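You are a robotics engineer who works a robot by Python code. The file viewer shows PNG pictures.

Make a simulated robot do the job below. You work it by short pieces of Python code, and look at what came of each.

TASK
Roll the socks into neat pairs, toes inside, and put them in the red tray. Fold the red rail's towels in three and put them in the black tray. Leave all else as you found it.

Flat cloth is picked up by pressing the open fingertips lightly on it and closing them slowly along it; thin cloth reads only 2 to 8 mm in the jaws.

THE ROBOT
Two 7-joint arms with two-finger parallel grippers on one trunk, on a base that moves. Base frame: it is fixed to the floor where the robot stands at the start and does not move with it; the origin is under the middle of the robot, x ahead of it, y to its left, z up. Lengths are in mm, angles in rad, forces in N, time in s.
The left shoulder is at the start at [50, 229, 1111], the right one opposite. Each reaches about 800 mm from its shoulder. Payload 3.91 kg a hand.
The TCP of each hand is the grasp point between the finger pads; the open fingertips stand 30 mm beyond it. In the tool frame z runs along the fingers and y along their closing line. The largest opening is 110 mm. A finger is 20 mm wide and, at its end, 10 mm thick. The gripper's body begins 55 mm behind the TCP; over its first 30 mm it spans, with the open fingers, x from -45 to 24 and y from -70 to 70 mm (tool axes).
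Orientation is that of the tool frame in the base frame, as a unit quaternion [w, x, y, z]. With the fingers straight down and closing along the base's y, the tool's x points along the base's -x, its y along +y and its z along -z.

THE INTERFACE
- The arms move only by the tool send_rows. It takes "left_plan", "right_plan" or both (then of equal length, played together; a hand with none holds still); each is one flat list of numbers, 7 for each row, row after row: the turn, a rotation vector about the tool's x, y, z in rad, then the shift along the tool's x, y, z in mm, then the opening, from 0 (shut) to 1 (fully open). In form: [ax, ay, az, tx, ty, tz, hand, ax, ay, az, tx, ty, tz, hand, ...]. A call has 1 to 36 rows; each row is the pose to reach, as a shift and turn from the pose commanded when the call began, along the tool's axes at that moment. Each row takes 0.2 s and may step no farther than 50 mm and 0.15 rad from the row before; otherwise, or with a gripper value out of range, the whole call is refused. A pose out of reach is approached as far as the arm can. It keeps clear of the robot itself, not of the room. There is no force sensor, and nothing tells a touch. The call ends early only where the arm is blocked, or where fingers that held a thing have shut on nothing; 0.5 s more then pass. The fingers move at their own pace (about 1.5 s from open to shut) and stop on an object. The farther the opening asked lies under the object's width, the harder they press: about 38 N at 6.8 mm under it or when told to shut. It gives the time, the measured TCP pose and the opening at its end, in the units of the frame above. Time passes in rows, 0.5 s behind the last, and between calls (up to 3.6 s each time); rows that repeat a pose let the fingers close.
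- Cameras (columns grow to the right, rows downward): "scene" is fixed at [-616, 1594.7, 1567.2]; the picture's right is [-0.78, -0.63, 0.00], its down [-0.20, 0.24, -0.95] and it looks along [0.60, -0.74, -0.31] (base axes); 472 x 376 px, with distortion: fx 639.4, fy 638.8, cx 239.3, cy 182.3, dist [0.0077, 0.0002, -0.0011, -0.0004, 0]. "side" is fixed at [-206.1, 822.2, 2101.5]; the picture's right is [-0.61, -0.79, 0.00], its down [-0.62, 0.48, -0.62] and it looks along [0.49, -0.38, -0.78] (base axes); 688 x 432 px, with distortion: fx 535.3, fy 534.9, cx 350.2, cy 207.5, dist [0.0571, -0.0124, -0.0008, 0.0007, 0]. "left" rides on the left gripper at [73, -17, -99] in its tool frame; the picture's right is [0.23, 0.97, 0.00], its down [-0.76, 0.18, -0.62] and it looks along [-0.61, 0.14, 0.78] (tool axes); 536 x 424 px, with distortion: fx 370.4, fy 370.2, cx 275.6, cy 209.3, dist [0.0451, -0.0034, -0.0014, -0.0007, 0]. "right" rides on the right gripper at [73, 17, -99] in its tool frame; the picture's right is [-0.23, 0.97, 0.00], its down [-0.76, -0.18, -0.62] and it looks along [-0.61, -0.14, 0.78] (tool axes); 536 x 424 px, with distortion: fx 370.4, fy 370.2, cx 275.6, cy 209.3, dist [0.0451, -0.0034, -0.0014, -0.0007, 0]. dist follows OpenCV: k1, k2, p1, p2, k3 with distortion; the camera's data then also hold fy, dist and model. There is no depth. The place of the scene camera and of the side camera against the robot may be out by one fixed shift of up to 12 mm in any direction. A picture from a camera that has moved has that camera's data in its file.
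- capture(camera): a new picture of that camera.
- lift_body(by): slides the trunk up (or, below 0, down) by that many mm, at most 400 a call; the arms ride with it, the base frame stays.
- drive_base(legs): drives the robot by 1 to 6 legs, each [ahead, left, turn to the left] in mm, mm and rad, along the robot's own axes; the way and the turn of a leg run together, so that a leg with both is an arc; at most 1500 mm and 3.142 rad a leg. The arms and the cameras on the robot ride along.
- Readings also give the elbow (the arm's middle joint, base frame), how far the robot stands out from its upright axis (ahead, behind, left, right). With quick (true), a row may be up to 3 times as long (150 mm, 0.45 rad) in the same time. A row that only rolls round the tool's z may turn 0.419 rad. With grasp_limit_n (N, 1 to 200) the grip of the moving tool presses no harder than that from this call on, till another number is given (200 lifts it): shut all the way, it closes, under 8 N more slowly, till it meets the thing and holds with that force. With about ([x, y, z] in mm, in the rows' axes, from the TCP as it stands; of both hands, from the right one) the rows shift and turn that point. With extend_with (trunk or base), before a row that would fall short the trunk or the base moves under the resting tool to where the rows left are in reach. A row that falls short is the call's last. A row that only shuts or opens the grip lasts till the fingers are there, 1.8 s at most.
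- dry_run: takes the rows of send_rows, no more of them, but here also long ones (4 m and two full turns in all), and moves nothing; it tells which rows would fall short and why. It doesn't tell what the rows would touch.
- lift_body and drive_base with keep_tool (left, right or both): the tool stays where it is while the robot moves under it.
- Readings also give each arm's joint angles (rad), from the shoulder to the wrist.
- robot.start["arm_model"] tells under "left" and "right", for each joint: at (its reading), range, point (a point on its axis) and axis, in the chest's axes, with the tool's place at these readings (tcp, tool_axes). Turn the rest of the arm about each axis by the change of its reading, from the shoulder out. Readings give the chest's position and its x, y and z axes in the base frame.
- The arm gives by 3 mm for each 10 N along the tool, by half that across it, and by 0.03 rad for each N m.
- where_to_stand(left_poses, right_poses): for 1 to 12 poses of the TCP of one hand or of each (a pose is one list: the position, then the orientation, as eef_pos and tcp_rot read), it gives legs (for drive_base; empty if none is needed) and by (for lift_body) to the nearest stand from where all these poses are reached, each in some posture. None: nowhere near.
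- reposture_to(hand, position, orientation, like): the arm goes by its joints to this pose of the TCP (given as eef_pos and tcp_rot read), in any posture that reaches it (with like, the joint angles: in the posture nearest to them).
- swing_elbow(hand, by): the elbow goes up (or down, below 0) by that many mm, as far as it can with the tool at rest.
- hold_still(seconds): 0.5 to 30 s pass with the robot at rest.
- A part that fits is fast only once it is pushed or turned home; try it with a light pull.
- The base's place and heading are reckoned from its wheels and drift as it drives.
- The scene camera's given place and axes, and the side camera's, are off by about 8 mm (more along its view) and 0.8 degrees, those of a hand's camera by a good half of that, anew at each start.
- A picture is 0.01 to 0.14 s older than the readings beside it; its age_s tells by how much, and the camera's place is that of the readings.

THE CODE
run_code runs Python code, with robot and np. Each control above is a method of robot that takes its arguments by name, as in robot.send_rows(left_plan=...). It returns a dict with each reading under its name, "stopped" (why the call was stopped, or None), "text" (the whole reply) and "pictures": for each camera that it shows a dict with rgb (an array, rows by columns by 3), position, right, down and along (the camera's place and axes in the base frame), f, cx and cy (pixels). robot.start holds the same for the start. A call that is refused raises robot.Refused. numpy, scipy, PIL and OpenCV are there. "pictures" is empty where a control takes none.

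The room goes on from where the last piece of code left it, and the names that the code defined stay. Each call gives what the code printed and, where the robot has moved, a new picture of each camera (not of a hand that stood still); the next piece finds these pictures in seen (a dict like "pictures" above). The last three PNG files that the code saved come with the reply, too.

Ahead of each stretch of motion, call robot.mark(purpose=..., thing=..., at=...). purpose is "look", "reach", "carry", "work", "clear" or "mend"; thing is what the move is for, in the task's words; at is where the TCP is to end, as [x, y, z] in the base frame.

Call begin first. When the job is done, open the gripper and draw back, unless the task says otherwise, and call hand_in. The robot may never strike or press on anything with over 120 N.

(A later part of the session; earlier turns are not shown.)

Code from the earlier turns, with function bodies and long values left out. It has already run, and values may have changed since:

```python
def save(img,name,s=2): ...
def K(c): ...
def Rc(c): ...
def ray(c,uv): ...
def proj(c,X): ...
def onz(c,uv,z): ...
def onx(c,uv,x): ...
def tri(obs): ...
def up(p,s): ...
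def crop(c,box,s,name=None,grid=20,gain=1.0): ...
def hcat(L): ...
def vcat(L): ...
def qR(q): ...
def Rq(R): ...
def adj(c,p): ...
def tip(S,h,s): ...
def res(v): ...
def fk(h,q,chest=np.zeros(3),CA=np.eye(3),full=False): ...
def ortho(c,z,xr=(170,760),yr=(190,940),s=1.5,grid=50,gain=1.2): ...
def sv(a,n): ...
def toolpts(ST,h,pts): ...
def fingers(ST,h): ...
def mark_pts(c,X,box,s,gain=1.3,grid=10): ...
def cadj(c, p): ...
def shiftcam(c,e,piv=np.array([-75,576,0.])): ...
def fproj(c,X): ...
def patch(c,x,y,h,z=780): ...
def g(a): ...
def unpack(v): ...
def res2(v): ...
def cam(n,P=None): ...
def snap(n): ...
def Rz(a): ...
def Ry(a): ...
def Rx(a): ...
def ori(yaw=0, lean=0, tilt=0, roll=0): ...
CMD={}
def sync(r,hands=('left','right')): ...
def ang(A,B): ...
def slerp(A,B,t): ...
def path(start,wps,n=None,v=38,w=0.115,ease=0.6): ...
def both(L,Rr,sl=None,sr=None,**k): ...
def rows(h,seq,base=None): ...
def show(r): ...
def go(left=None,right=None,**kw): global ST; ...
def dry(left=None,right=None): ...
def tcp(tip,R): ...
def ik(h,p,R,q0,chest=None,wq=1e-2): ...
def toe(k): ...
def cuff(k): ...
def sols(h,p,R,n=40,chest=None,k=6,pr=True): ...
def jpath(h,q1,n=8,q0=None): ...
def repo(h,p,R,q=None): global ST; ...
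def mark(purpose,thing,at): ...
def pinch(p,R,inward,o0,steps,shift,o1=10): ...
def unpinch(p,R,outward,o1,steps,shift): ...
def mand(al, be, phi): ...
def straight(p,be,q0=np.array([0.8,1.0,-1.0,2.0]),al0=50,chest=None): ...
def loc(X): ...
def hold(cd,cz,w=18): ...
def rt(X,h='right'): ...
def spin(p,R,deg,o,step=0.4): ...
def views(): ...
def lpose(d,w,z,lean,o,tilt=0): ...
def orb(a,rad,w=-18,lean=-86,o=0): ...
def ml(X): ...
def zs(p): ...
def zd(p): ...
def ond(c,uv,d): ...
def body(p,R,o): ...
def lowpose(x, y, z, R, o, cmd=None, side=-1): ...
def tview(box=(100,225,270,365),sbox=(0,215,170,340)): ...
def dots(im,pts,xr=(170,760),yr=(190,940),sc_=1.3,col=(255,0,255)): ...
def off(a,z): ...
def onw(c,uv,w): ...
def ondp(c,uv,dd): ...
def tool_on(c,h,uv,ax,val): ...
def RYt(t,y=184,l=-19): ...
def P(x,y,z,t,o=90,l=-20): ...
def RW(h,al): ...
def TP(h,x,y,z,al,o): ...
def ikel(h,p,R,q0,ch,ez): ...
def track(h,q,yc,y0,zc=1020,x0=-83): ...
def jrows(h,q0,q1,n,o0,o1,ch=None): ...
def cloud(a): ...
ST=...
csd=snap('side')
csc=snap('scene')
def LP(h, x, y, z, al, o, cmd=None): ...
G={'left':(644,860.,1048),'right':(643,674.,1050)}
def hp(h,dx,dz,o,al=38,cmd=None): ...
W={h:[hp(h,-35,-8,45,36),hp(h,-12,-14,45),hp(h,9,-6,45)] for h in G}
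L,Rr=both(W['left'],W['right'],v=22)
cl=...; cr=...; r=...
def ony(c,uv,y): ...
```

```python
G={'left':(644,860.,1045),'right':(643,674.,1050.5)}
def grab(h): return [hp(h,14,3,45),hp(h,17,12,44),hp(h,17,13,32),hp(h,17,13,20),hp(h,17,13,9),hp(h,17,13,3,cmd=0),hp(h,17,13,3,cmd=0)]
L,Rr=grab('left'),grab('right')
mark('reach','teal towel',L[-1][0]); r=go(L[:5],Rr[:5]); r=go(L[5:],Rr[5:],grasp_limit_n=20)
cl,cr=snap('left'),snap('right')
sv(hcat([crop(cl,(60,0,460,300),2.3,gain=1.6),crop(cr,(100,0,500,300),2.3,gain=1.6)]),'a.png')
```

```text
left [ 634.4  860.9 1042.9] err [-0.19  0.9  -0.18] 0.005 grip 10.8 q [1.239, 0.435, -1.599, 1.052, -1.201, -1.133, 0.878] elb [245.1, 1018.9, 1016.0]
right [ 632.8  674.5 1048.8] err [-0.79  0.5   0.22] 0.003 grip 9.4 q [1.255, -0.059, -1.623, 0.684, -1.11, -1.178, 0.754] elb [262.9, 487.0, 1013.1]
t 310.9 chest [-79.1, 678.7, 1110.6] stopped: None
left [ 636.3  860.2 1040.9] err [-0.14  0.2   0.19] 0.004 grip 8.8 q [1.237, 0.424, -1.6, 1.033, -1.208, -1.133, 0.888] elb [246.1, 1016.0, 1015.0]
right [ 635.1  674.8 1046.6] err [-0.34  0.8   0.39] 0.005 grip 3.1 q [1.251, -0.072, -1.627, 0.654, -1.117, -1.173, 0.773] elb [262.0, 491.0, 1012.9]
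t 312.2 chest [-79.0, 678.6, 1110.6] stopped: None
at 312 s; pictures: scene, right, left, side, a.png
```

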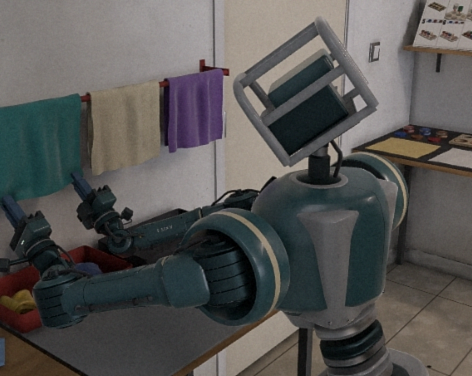

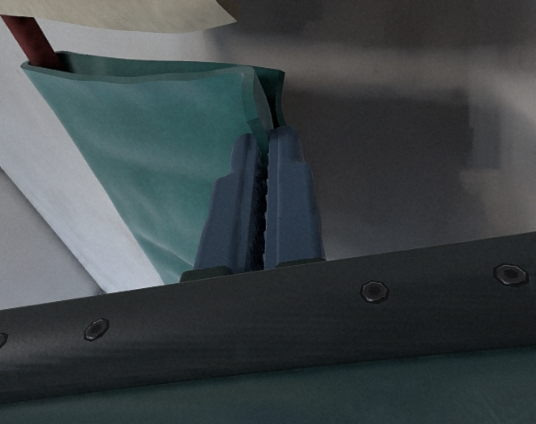

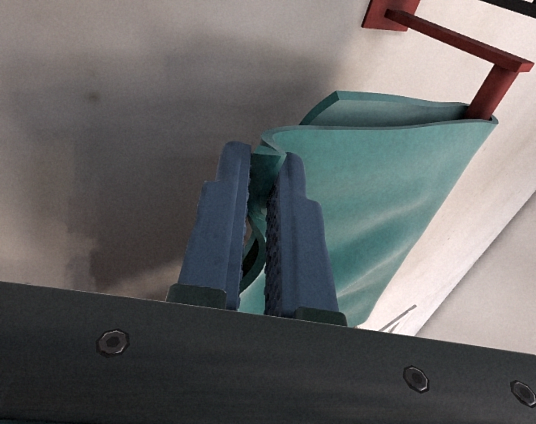

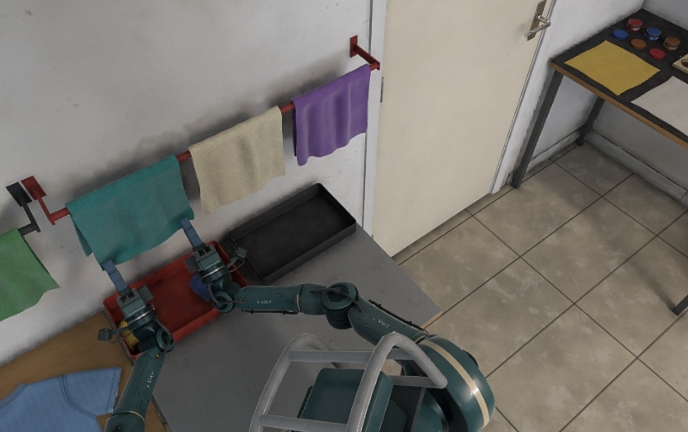

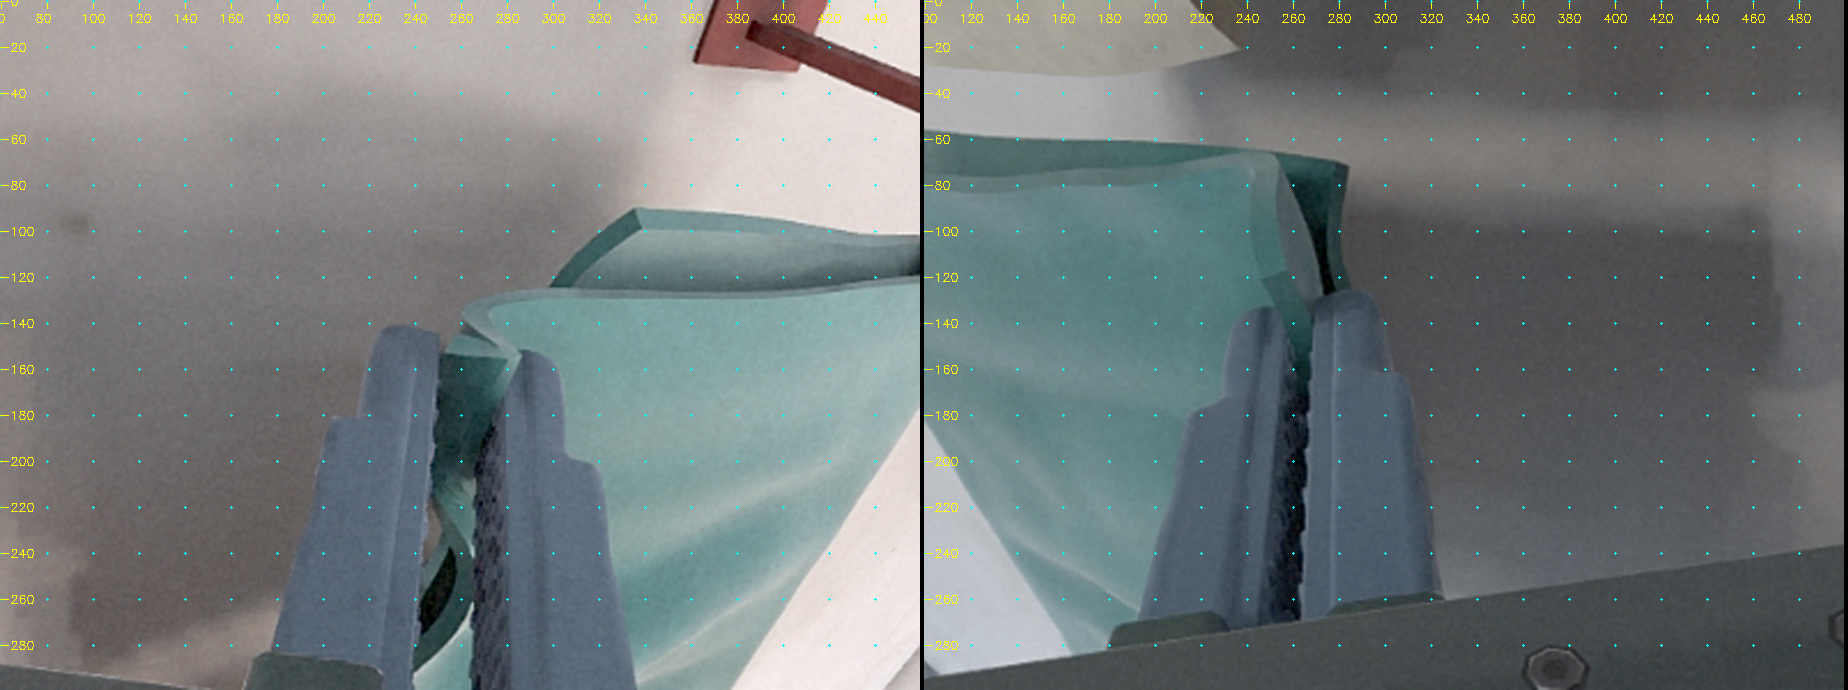

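```python
cl,cr=snap('left'),snap('right'); csd=snap('side')
sv(hcat([crop(cl,(215,110,335,260),6.5,gain=1.8,grid=10),crop(cr,(205,50,325,200),6.5,gain=2,grid=10)]),'a.png')
sv(crop(csd,(70,180,220,300),8,gain=1.7,grid=0),'b.png')
```

```text
at 312 s; pictures: a.png, b.png
```

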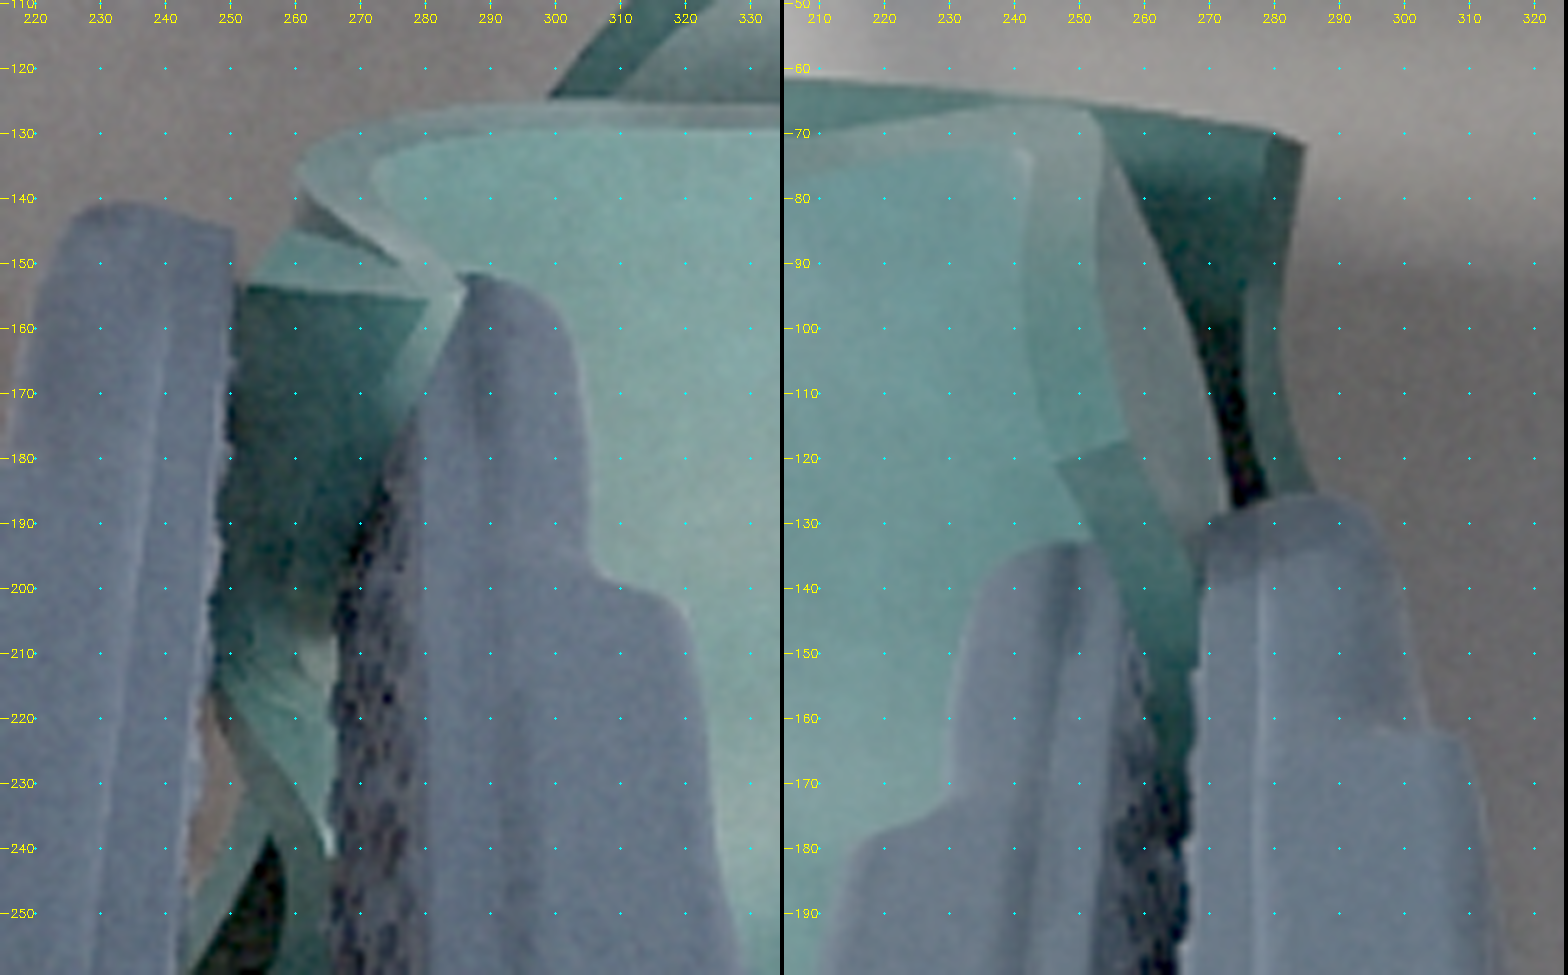

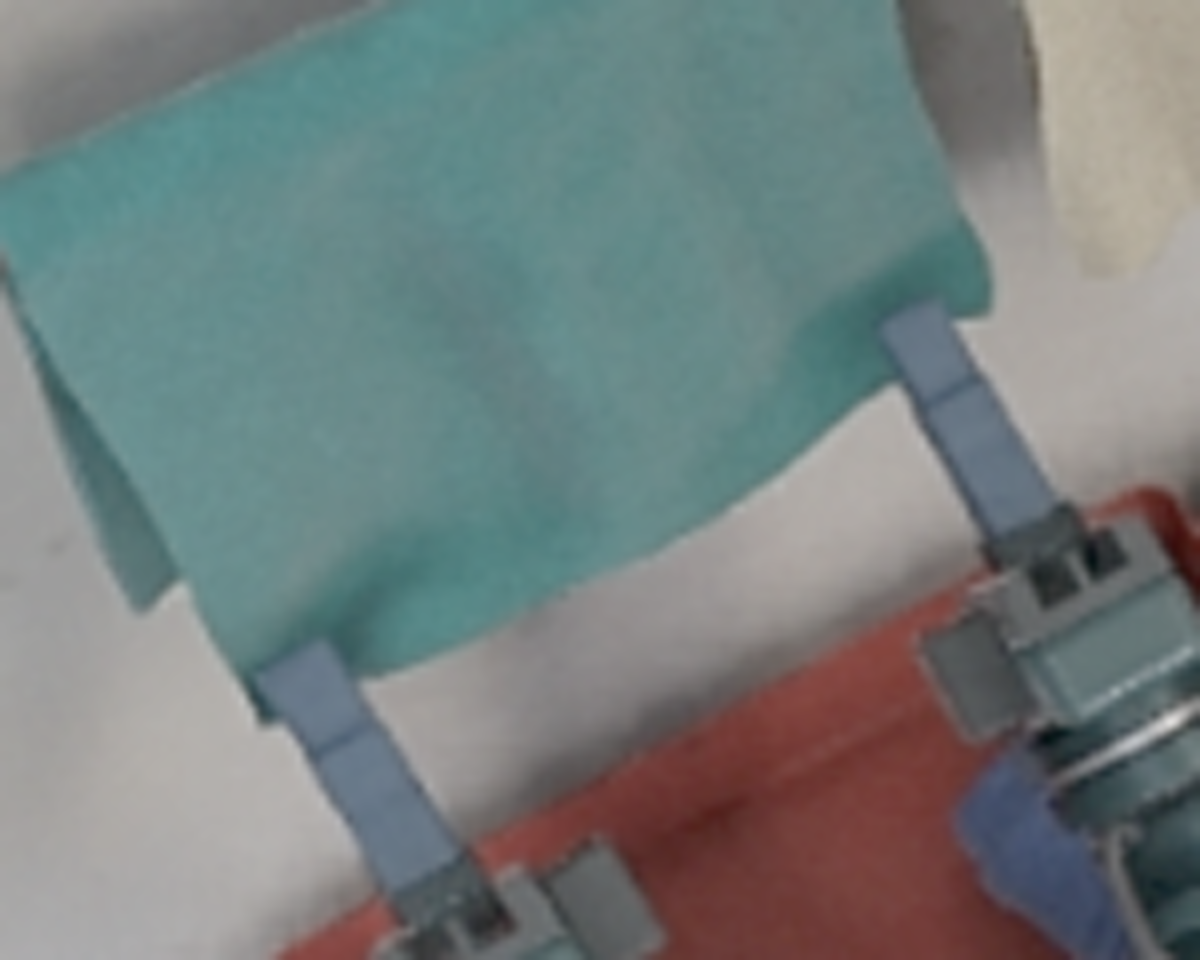

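```python
for uv in ((285,155),(252,153),(266,135)): print('L',uv,[tool_on(cl,'left',uv,0,x).round(0) for x in (10,15,20)])
for uv in ((252,119),(247,68),(262,150)): print('R',uv,[tool_on(cr,'right',uv,0,x).round(0) for x in (10,18,24,30)])
for nm,h,o_ in (('FL','left',[(csd,(102.5,270.3)),(cl,(255,152))]),('FR','right',[(csd,(193.5,219.3)),(cr,(252,119))]),('BL','left',[(csd,(88,256)),(cl,(337,93))])):
    X,e=tri(o_); print(nm,X.round(1),e,(CMD[h][1].T@(X-CMD[h][0])).round(1))
def tipof(h): return CMD[h][0]+30*CMD[h][1][:,2]
print(tipof('left'),tipof('right'))
```

```text
L (285, 155) [array([10.,  8., 29.]), array([15.,  6., 20.]), array([20.,  5., 11.])]
L (252, 153) [array([10., -5., 26.]), array([15., -6., 17.]), array([20., -6.,  8.])]
L (266, 135) [array([10., -0., 42.]), array([15., -1., 32.]), array([20., -2., 22.])]
R (252, 119) [array([10., -4., 40.]), array([18., -1., 22.]), array([24.,  1.,  8.]), array([30.,  4., -5.])]
R (247, 68) [array([ 10., -11., 106.]), array([18., -7., 80.]), array([24., -4., 60.]), array([30., -1., 41.])]
R (262, 150) [array([10.,  1., 12.]), array([18.,  3., -2.]), array([ 24.,   5., -13.]), array([ 30.,   7., -24.])]
FL [ 647.2  881.3 1042.7] [array([ 0.6, -0. ]), array([ 0.8, -3.5])] [21.3 -5.1  9.7]
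FR [ 646.8  654.1 1055.4] [array([ 0.1, -0.2]), array([0.5, 1.4])] [19.9 -0.2 14.6]
BL [ 662.1  890.4 1092.4] [array([ 0.3, -0.1]), array([ 0.5, -1.5])] [30.4 24.9 52. ]
[ 660.08  860.   1059.18] [ 659.08  674.   1064.68]
at 312 s; pictures: none, as the robot has not moved
```

```python
def two(pts,yc,half,o=0,dl=(0,0),dr=(0,0)):
    # pts: (x,z,al[,o]) of the fingertips, the same for both hands
    out=[]
    for h,sg,d in (('left',1,dl),('right',-1,dr)):
        out.append([TP(h,p[0]+d[0],(yc if np.isscalar(yc) else yc[i])+sg*half,p[1]+d[1],p[2],p[3] if len(p)>3 else o) for i,p in enumerate(pts)])
    return out
Wl,Wr=two([(612,1085,30),(520,1170,12),(420,1270,-6),(340,1340,-20)],767,95)
L,Rr=both(Wl,Wr,v=32); print(len(L))
r=dry(L,Rr)
if 'every row' in r['text']:
    mark('carry','teal towel',L[-1][0]); r=go(L,Rr)
    cl,cr=snap('left'),snap('right')
```

```text
16
every row is in reach
left [ 311.3  862.9 1350.7] err [-0.51  0.9   0.44] 0.006 grip 8.0 q [2.241, 0.81, -1.082, 2.065, 1.271, -1.801, -0.449] elb [143.1, 1119.9, 1258.9]
right [ 311.4  672.9 1350.8] err [-0.41  0.9   0.54] 0.004 grip 3.1 q [2.189, 0.185, -1.061, 1.794, 1.021, -2.012, -0.248] elb [215.1, 408.9, 1297.9]
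t 316.4 chest [-79.3, 678.9, 1111.2] stopped: None
at 316 s; pictures: scene, right, left, side
```

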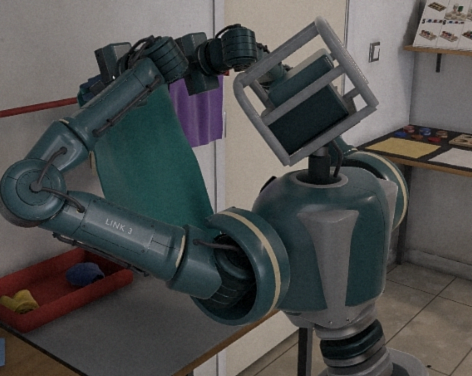

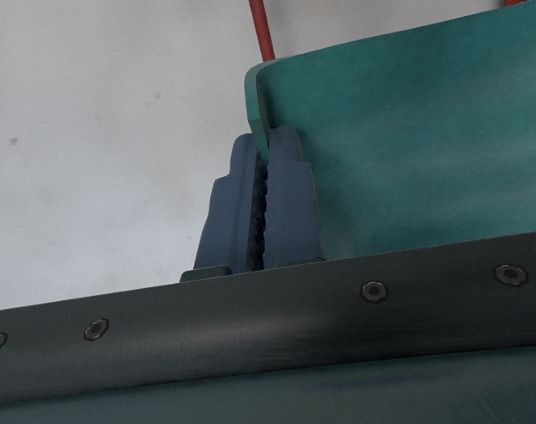

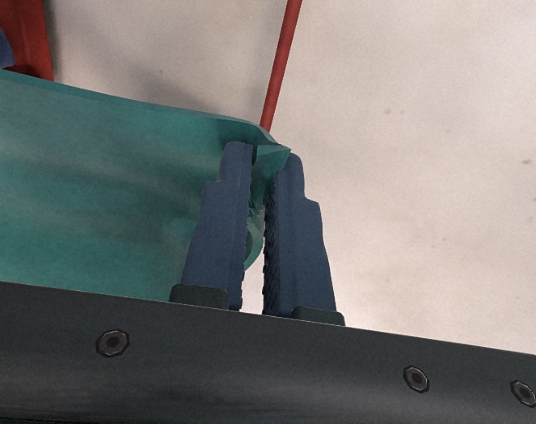

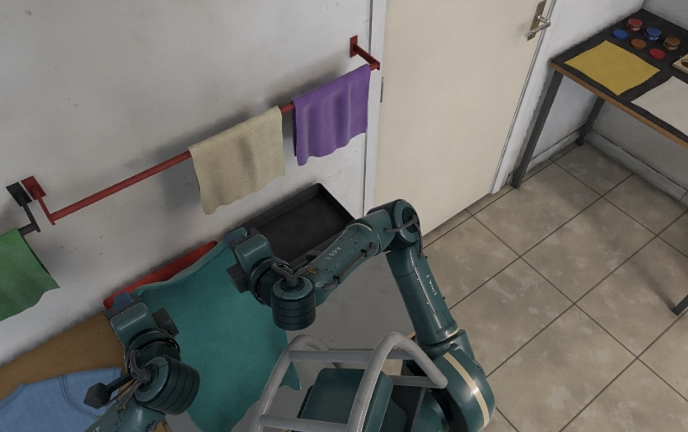

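```python
S={n:snap(n) for n in ('scene','side','left','right')}
sv(hcat([crop(S['scene'],(0,0,472,376),2,grid=0),]),'a.png')
sv(crop(S['side'],(150,0,688,432),2,grid=0),'b.png')
sv(hcat([S['left']['rgb'],S['right']['rgb']]),'c.png')
show(ST); print(CMD)
```

```text
left [ 311.3  862.9 1350.7] err [-0.51  0.9   0.44] 0.006 grip 8.0 q [2.241, 0.81, -1.082, 2.065, 1.271, -1.801, -0.449] elb [143.1, 1119.9, 1258.9]
right [ 311.4  672.9 1350.8] err [-0.41  0.9   0.54] 0.004 grip 3.1 q [2.189, 0.185, -1.061, 1.794, 1.021, -2.012, -0.248] elb [215.1, 408.9, 1297.9]
t 316.4 chest [-79.3, 678.9, 1111.2] stopped: None
{'left': (array([ 311.81,  862.  , 1350.26]), array([[ 0.  ,  0.34,  0.94],
       [ 1.  ,  0.  ,  0.  ],
       [ 0.  ,  0.94, -0.34]]), np.float64(0.0)), 'right': (array([ 311.81,  672.  , 1350.26]), array([[ 0.  , -0.34,  0.94],
       [-1.  ,  0.  ,  0.  ],
       [ 0.  , -0.94, -0.34]]), np.float64(0.0))}
at 320 s; pictures: a.png, b.png, c.png
```

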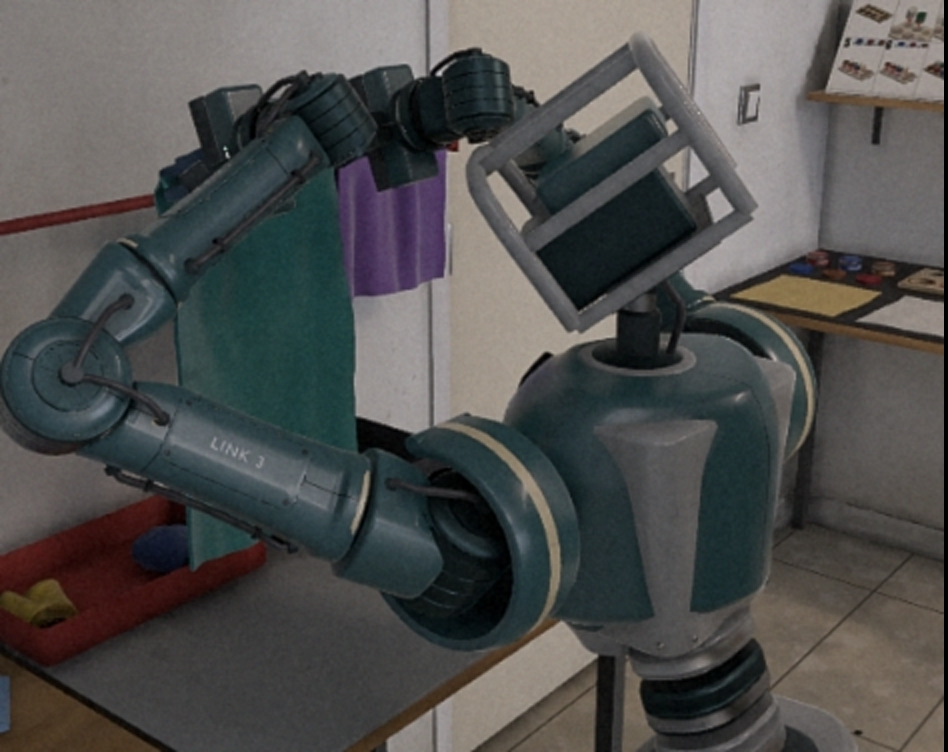

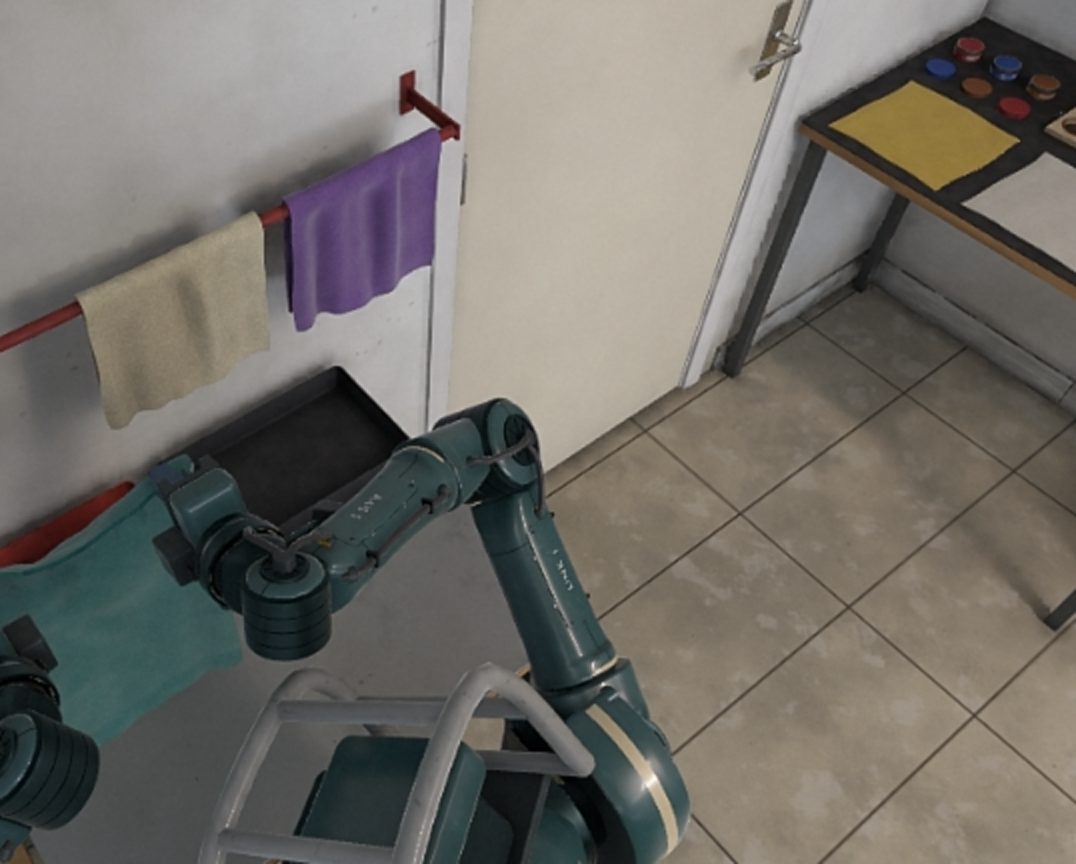

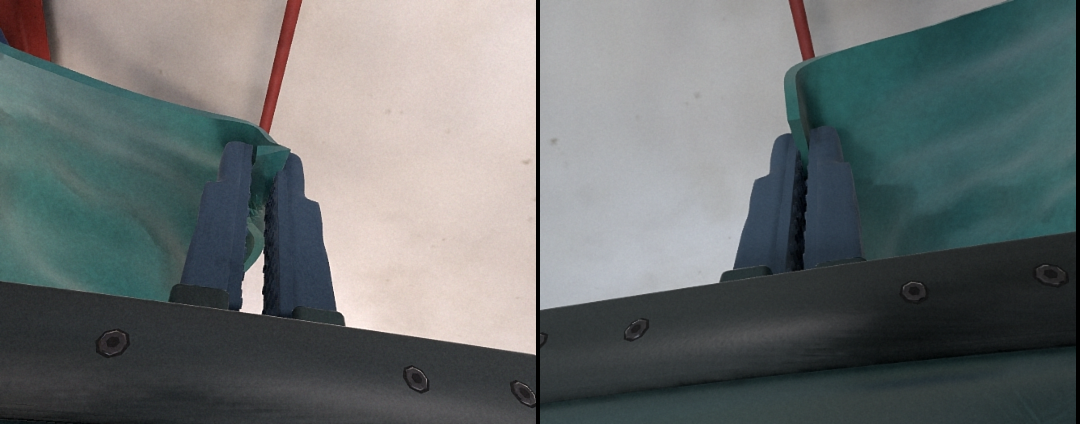

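```python
print(onx(S['scene'],(95,285.5),355), onx(S['side'],(270.5,330.5),355))
mark('carry','teal towel',[309,598,1350])
r=robot.drive_base(legs=[[-3,-264,0]]); ST=r; sync(r); show(r); print(r['text'][-700:])
```

```text
[355.   865.37 932.9 ] [355.   636.34 907.96]
left [ 307.8  594.9 1350.4] err [0. 0. 0.] 0.000 grip 8.0 q [2.241, 0.81, -1.082, 2.066, 1.269, -1.801, -0.447] elb [140.1, 853.0, 1258.9]
right [ 308.3  405.  1350.6] err [0. 0. 0.] 0.000 grip 3.1 q [2.189, 0.185, -1.061, 1.796, 1.019, -2.012, -0.248] elb [212.1, 142.0, 1297.1]
t 323.4 chest [-82.8, 411.3, 1111.1] stopped: None
time_s: 323.4
left_eef_pos: [307.8, 594.9, 1350.4]
left_tcp_rot: [0.406, 0.581, 0.577, 0.406]
left_grip_width: 8.0
left_joint angles: [2.241, 0.81, -1.082, 2.066, 1.269, -1.801, -0.447]
left_elbow: [140.1, 853.0, 1258.9]
right_eef_pos: [308.3, 405.0, 1350.6]
right_tcp_rot: [-0.404, 0.58, -0.579, 0.407]
right_grip_width: 3.1
right_joint angles: [2.189, 0.185, -1.061, 1.796, 1.019, -2.012, -0.248]
right_elbow: [212.1, 142.0, 1297.1]
trunk travel left (down, up): [-331.0, 172.0]
robot x, y, heading: [-79.3, 412.5, -0.002]
stands out: [420.0, 300.0, 510.0, 330.0]
chest position: [-82.8, 411.3, 1111.1]
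chest axes: [[1.0, -0.0026, -0.0001], [0.0026, 1.0, 0.0003], [0.0001, -0.0003, 1.0]]
at 323 s; pictures: scene, right, left, side
```

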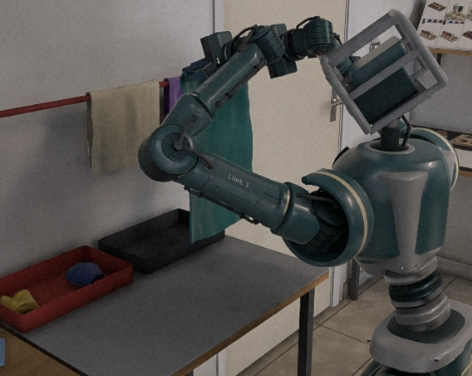

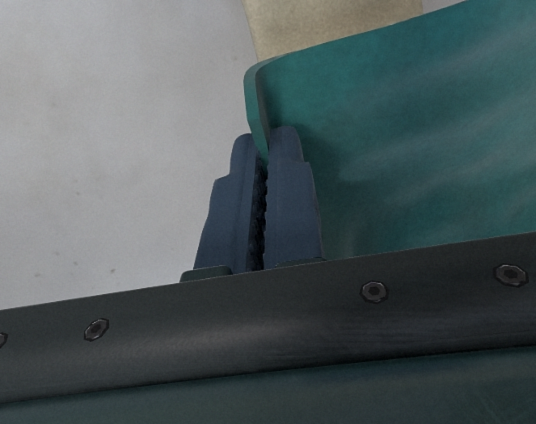

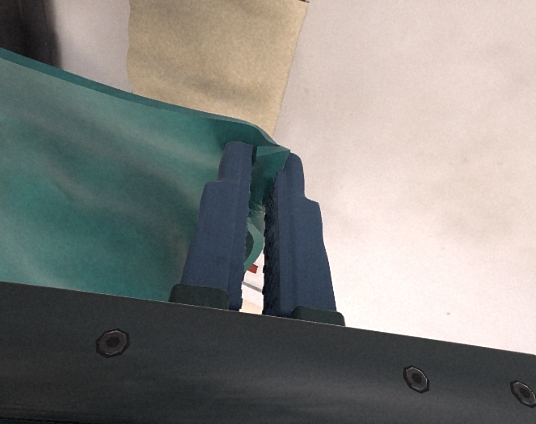

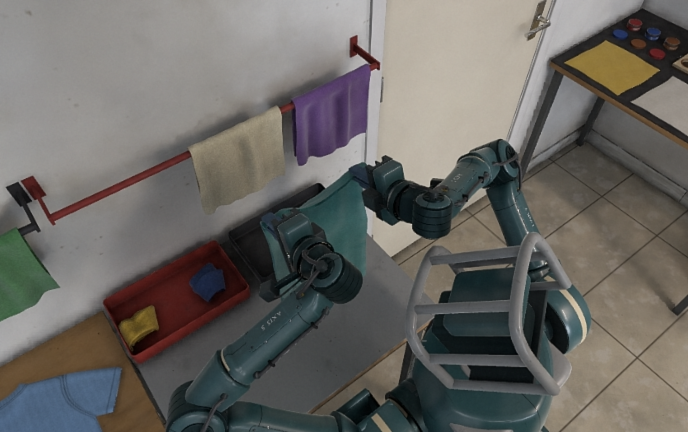

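```python
S={n:snap(n) for n in ('scene','side')}
sv(crop(S['scene'],(140,40,300,280),4,grid=20,gain=1.5),'a.png')
sv(crop(S['side'],(240,150,420,330),5,grid=20,gain=1.4),'b.png')
```

```text
at 325 s; pictures: a.png, b.png
```

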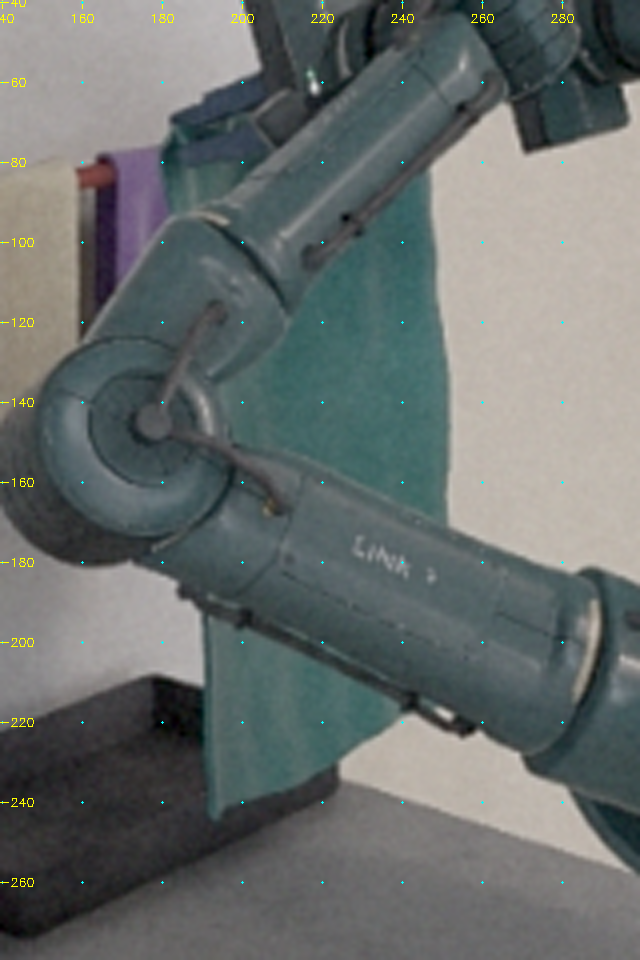

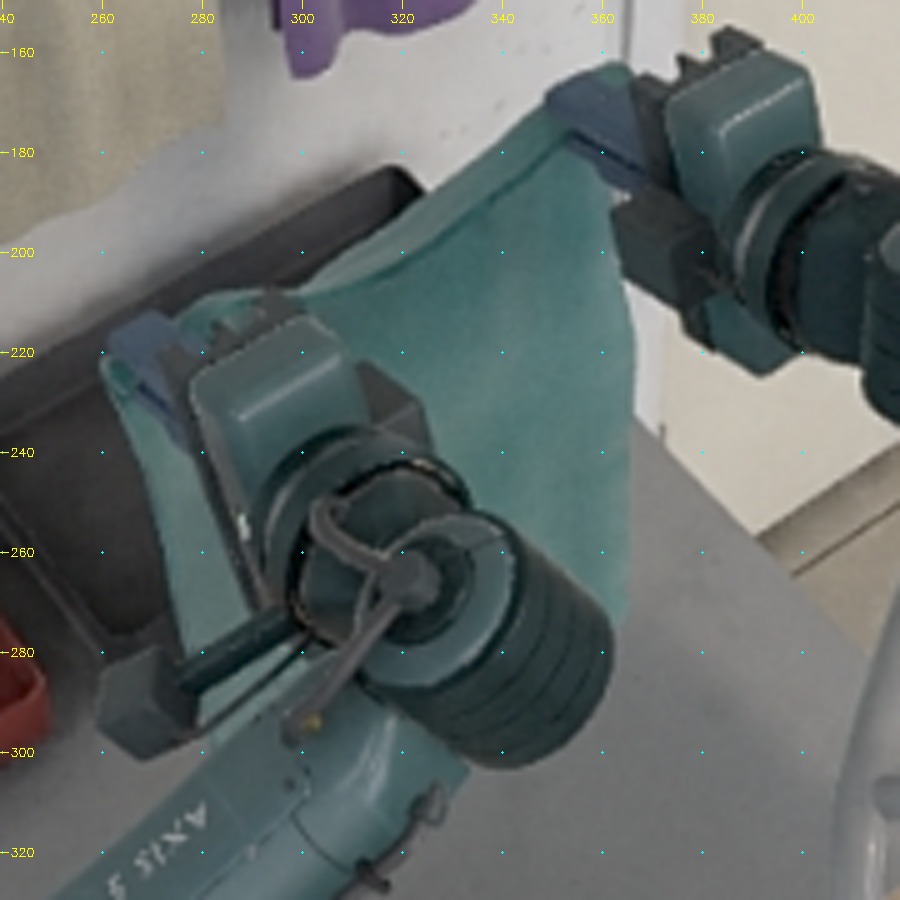

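```python
def shifted(c,d): c=dict(c); c['position']=np.array(c['position'])+np.array(d); return c
d=[-3.5,-268,0]
print('LL',tri([(shifted(S['scene'],d),(95.5,285.5)),(S['scene'],(193,244))]))
print('LR',tri([(shifted(S['side'],d),(270.5,330.5)),(S['side'],(365,275))]))
for x in (320,335,350,365): print(x,onx(S['scene'],(193,244),x),onx(S['side'],(365,275),x))
print(proj(S['scene'],tipof('left')),proj(S['side'],tipof('left')),proj(S['side'],tipof('right')))
```

```text
LL (array([286.19, 644.39, 972.29]), [array([0.5, 1.2]), array([-0.4, -1. ])])
LR (array([326.75, 375.64, 948.34]), [array([1.1, 2. ]), array([-1. , -1.8])])
320 [320.   607.32 946.79] [320.   377.73 950.75]
335 [335.   591.47 936.81] [335.   364.78 918.11]
350 [350.   575.62 926.82] [350.   351.83 885.47]
365 [365.   559.77 916.83] [365.   338.88 852.82]
[188.79  72.91] [269.5  217.77] [354.14 170.13]
at 325 s; pictures: none, as the robot has not moved
```

```python
Wl,Wr=two([(455,1275,-34),(510,1200,-45)],[435,400],97)
L1,R1=both(Wl,Wr,v=24); print(len(L1)); dry(L1,R1)
Wl,Wr=two([(455,1275,-34),(510,1200,-45),(506,1168,-47),(420,1080,-65),(330,990,-85),(245,905,-90),(310,865,-90),(365,792,-90)],[435]+[400]*7,97)
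L,R=both(Wl,Wr,v=30); print(len(L)); dry(L,R)
```

```text
12
every row is in reach
29
every row is in reach
at 325 s; pictures: scene, side
```

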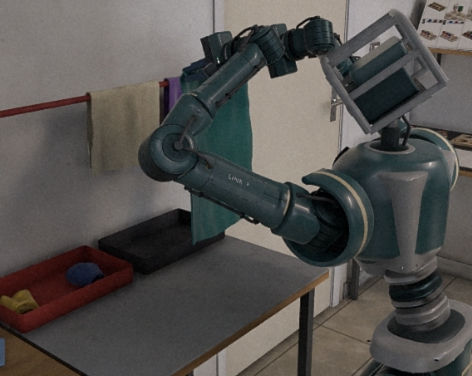

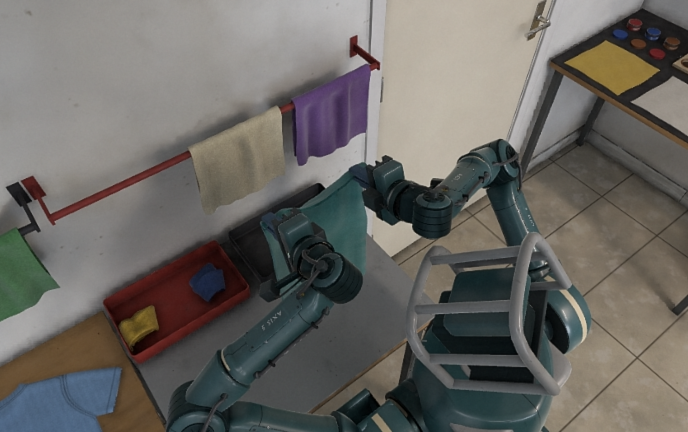

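```python
mark('carry','teal towel',L1[-1][0]/2+R1[-1][0]/2)
r=go(L1,R1)
S={n:snap(n) for n in ('scene','side')}
sv(crop(S['scene'],(110,90,290,310),4,grid=20,gain=1.5),'a.png')
sv(crop(S['side'],(220,130,420,330),4,grid=20,gain=1.4),'b.png')
```

```text
left [ 488.7  497.6 1220.3] err [-0.09  0.6  -0.91] 0.006 grip 4.5 q [1.95, 0.401, -1.307, 1.48, 1.185, -1.625, -0.548] elb [237.9, 743.1, 1225.1]
right [ 488.5  303.7 1220.8] err [-0.29  0.7  -0.41] 0.003 grip 3.1 q [2.007, 0.466, -1.391, 1.501, 1.264, -1.562, -0.567] elb [223.9, 60.2, 1236.0]
t 327.9 chest [-82.9, 411.5, 1111.8] stopped: None
at 328 s; pictures: scene, right, left, side, a.png, b.png
```

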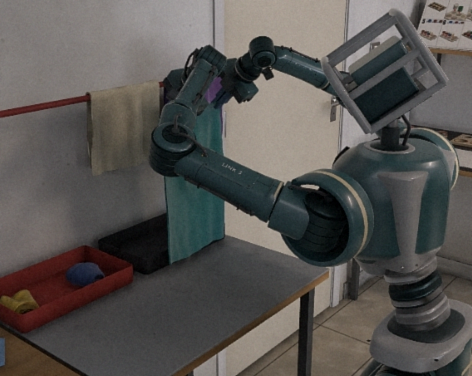

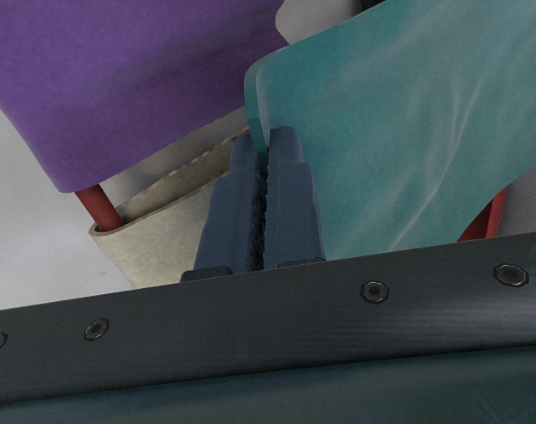

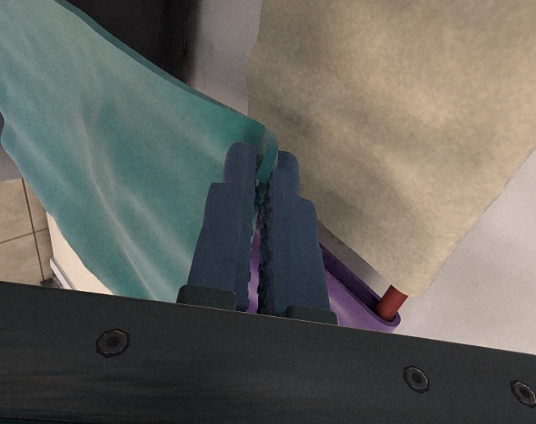

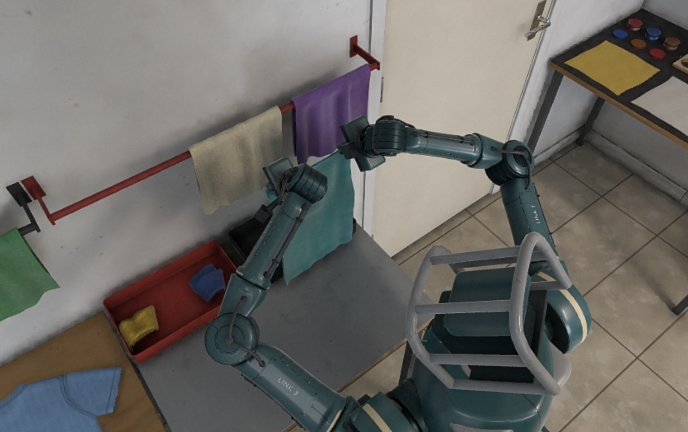

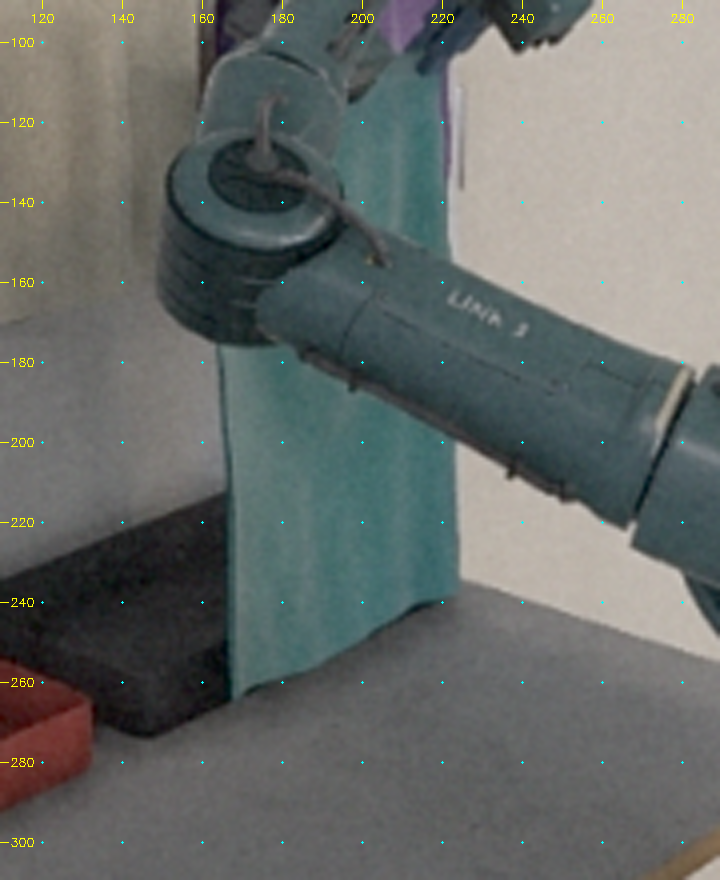

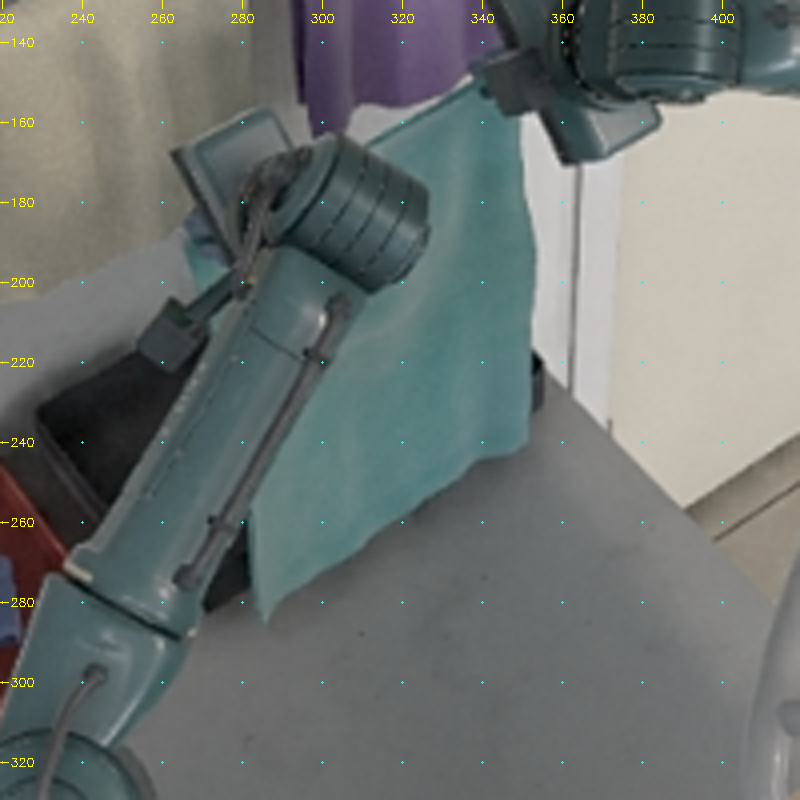

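```python
S={n:snap(n) for n in ('scene','side','left','right')}
print('LL',tri([(S['scene'],(168,264)),(S['side'],(285.5,285))]))
print('LR',tri([(S['scene'],(224,237.5)),(S['side'],(351.5,240))]))
sv(hcat([crop(S['left'],(170,80,360,320),3,grid=20,gain=1.5),crop(S['right'],(170,40,360,280),3,grid=20,gain=1.5)]),'c.png')
sv(hcat([crop(S['scene'],(150,210,250,280),6,grid=10,gain=1.5),crop(S['side'],(265,225,365,295),6,grid=10,gain=1.4)]),'a.png')
```

```text
LL (array([496.64, 515.6 , 803.45]), [array([0.7, 0.2]), array([-0.7, -0.3])])
LR (array([510.13, 273.25, 794.74]), [array([-0.1, -0. ]), array([0.1, 0. ])])
at 329 s; pictures: c.png, a.png
```

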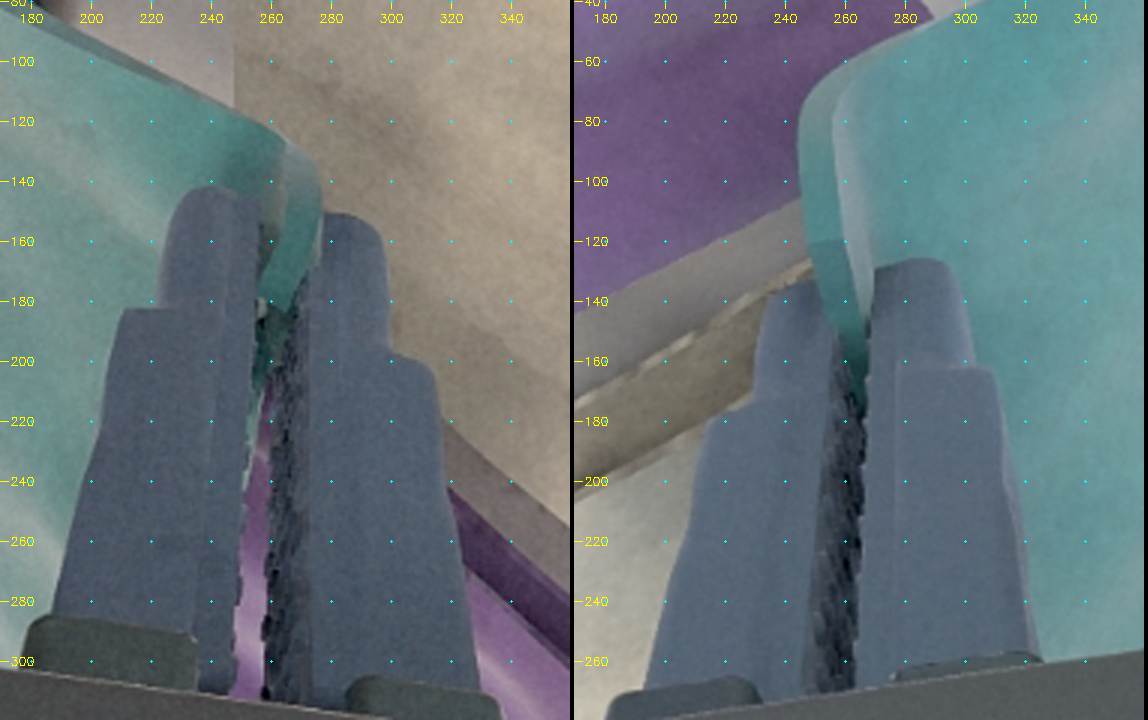

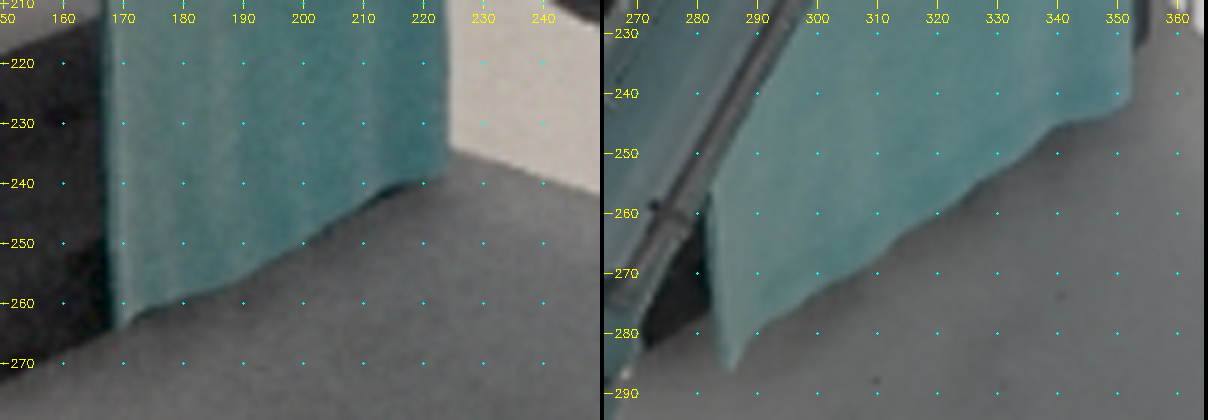

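```python
Wl,Wr=two([(464,1178,-50),(400,1115,-62),(330,1040,-76),(272,972,-87),(246,918,-90)],400,96.5,dl=(0,-6))
L,R=both(Wl,Wr,v=30); print(len(L))
mark('work','teal towel',L[-1][0]/2+R[-1][0]/2)
r=go(L,R)
S={n:snap(n) for n in ('scene','side')}
sv(hcat([ortho(S['side'],779,(170,600),(220,580),2),ortho(S['scene'],779,(170,600),(220,580),2,gain=1.5)]),'a.png')
```

```text
14
left [245.6 496.8 941.7] err [-0.4  0.3 -0.3] 0.005 grip 4.5 q [1.566, 0.595, -1.492, 2.199, 1.606, -1.632, 0.038] elb [236.2, 796.9, 1111.9]
right [244.7 303.4 948.3] err [-1.3 -0.1  0.3] 0.003 grip 3.1 q [1.599, 0.672, -1.501, 2.232, 1.637, -1.627, -0.01] elb [221.1, 4.0, 1120.1]
t 332.5 chest [-82.9, 411.4, 1111.9] stopped: None
at 333 s; pictures: scene, right, left, side, a.png
```

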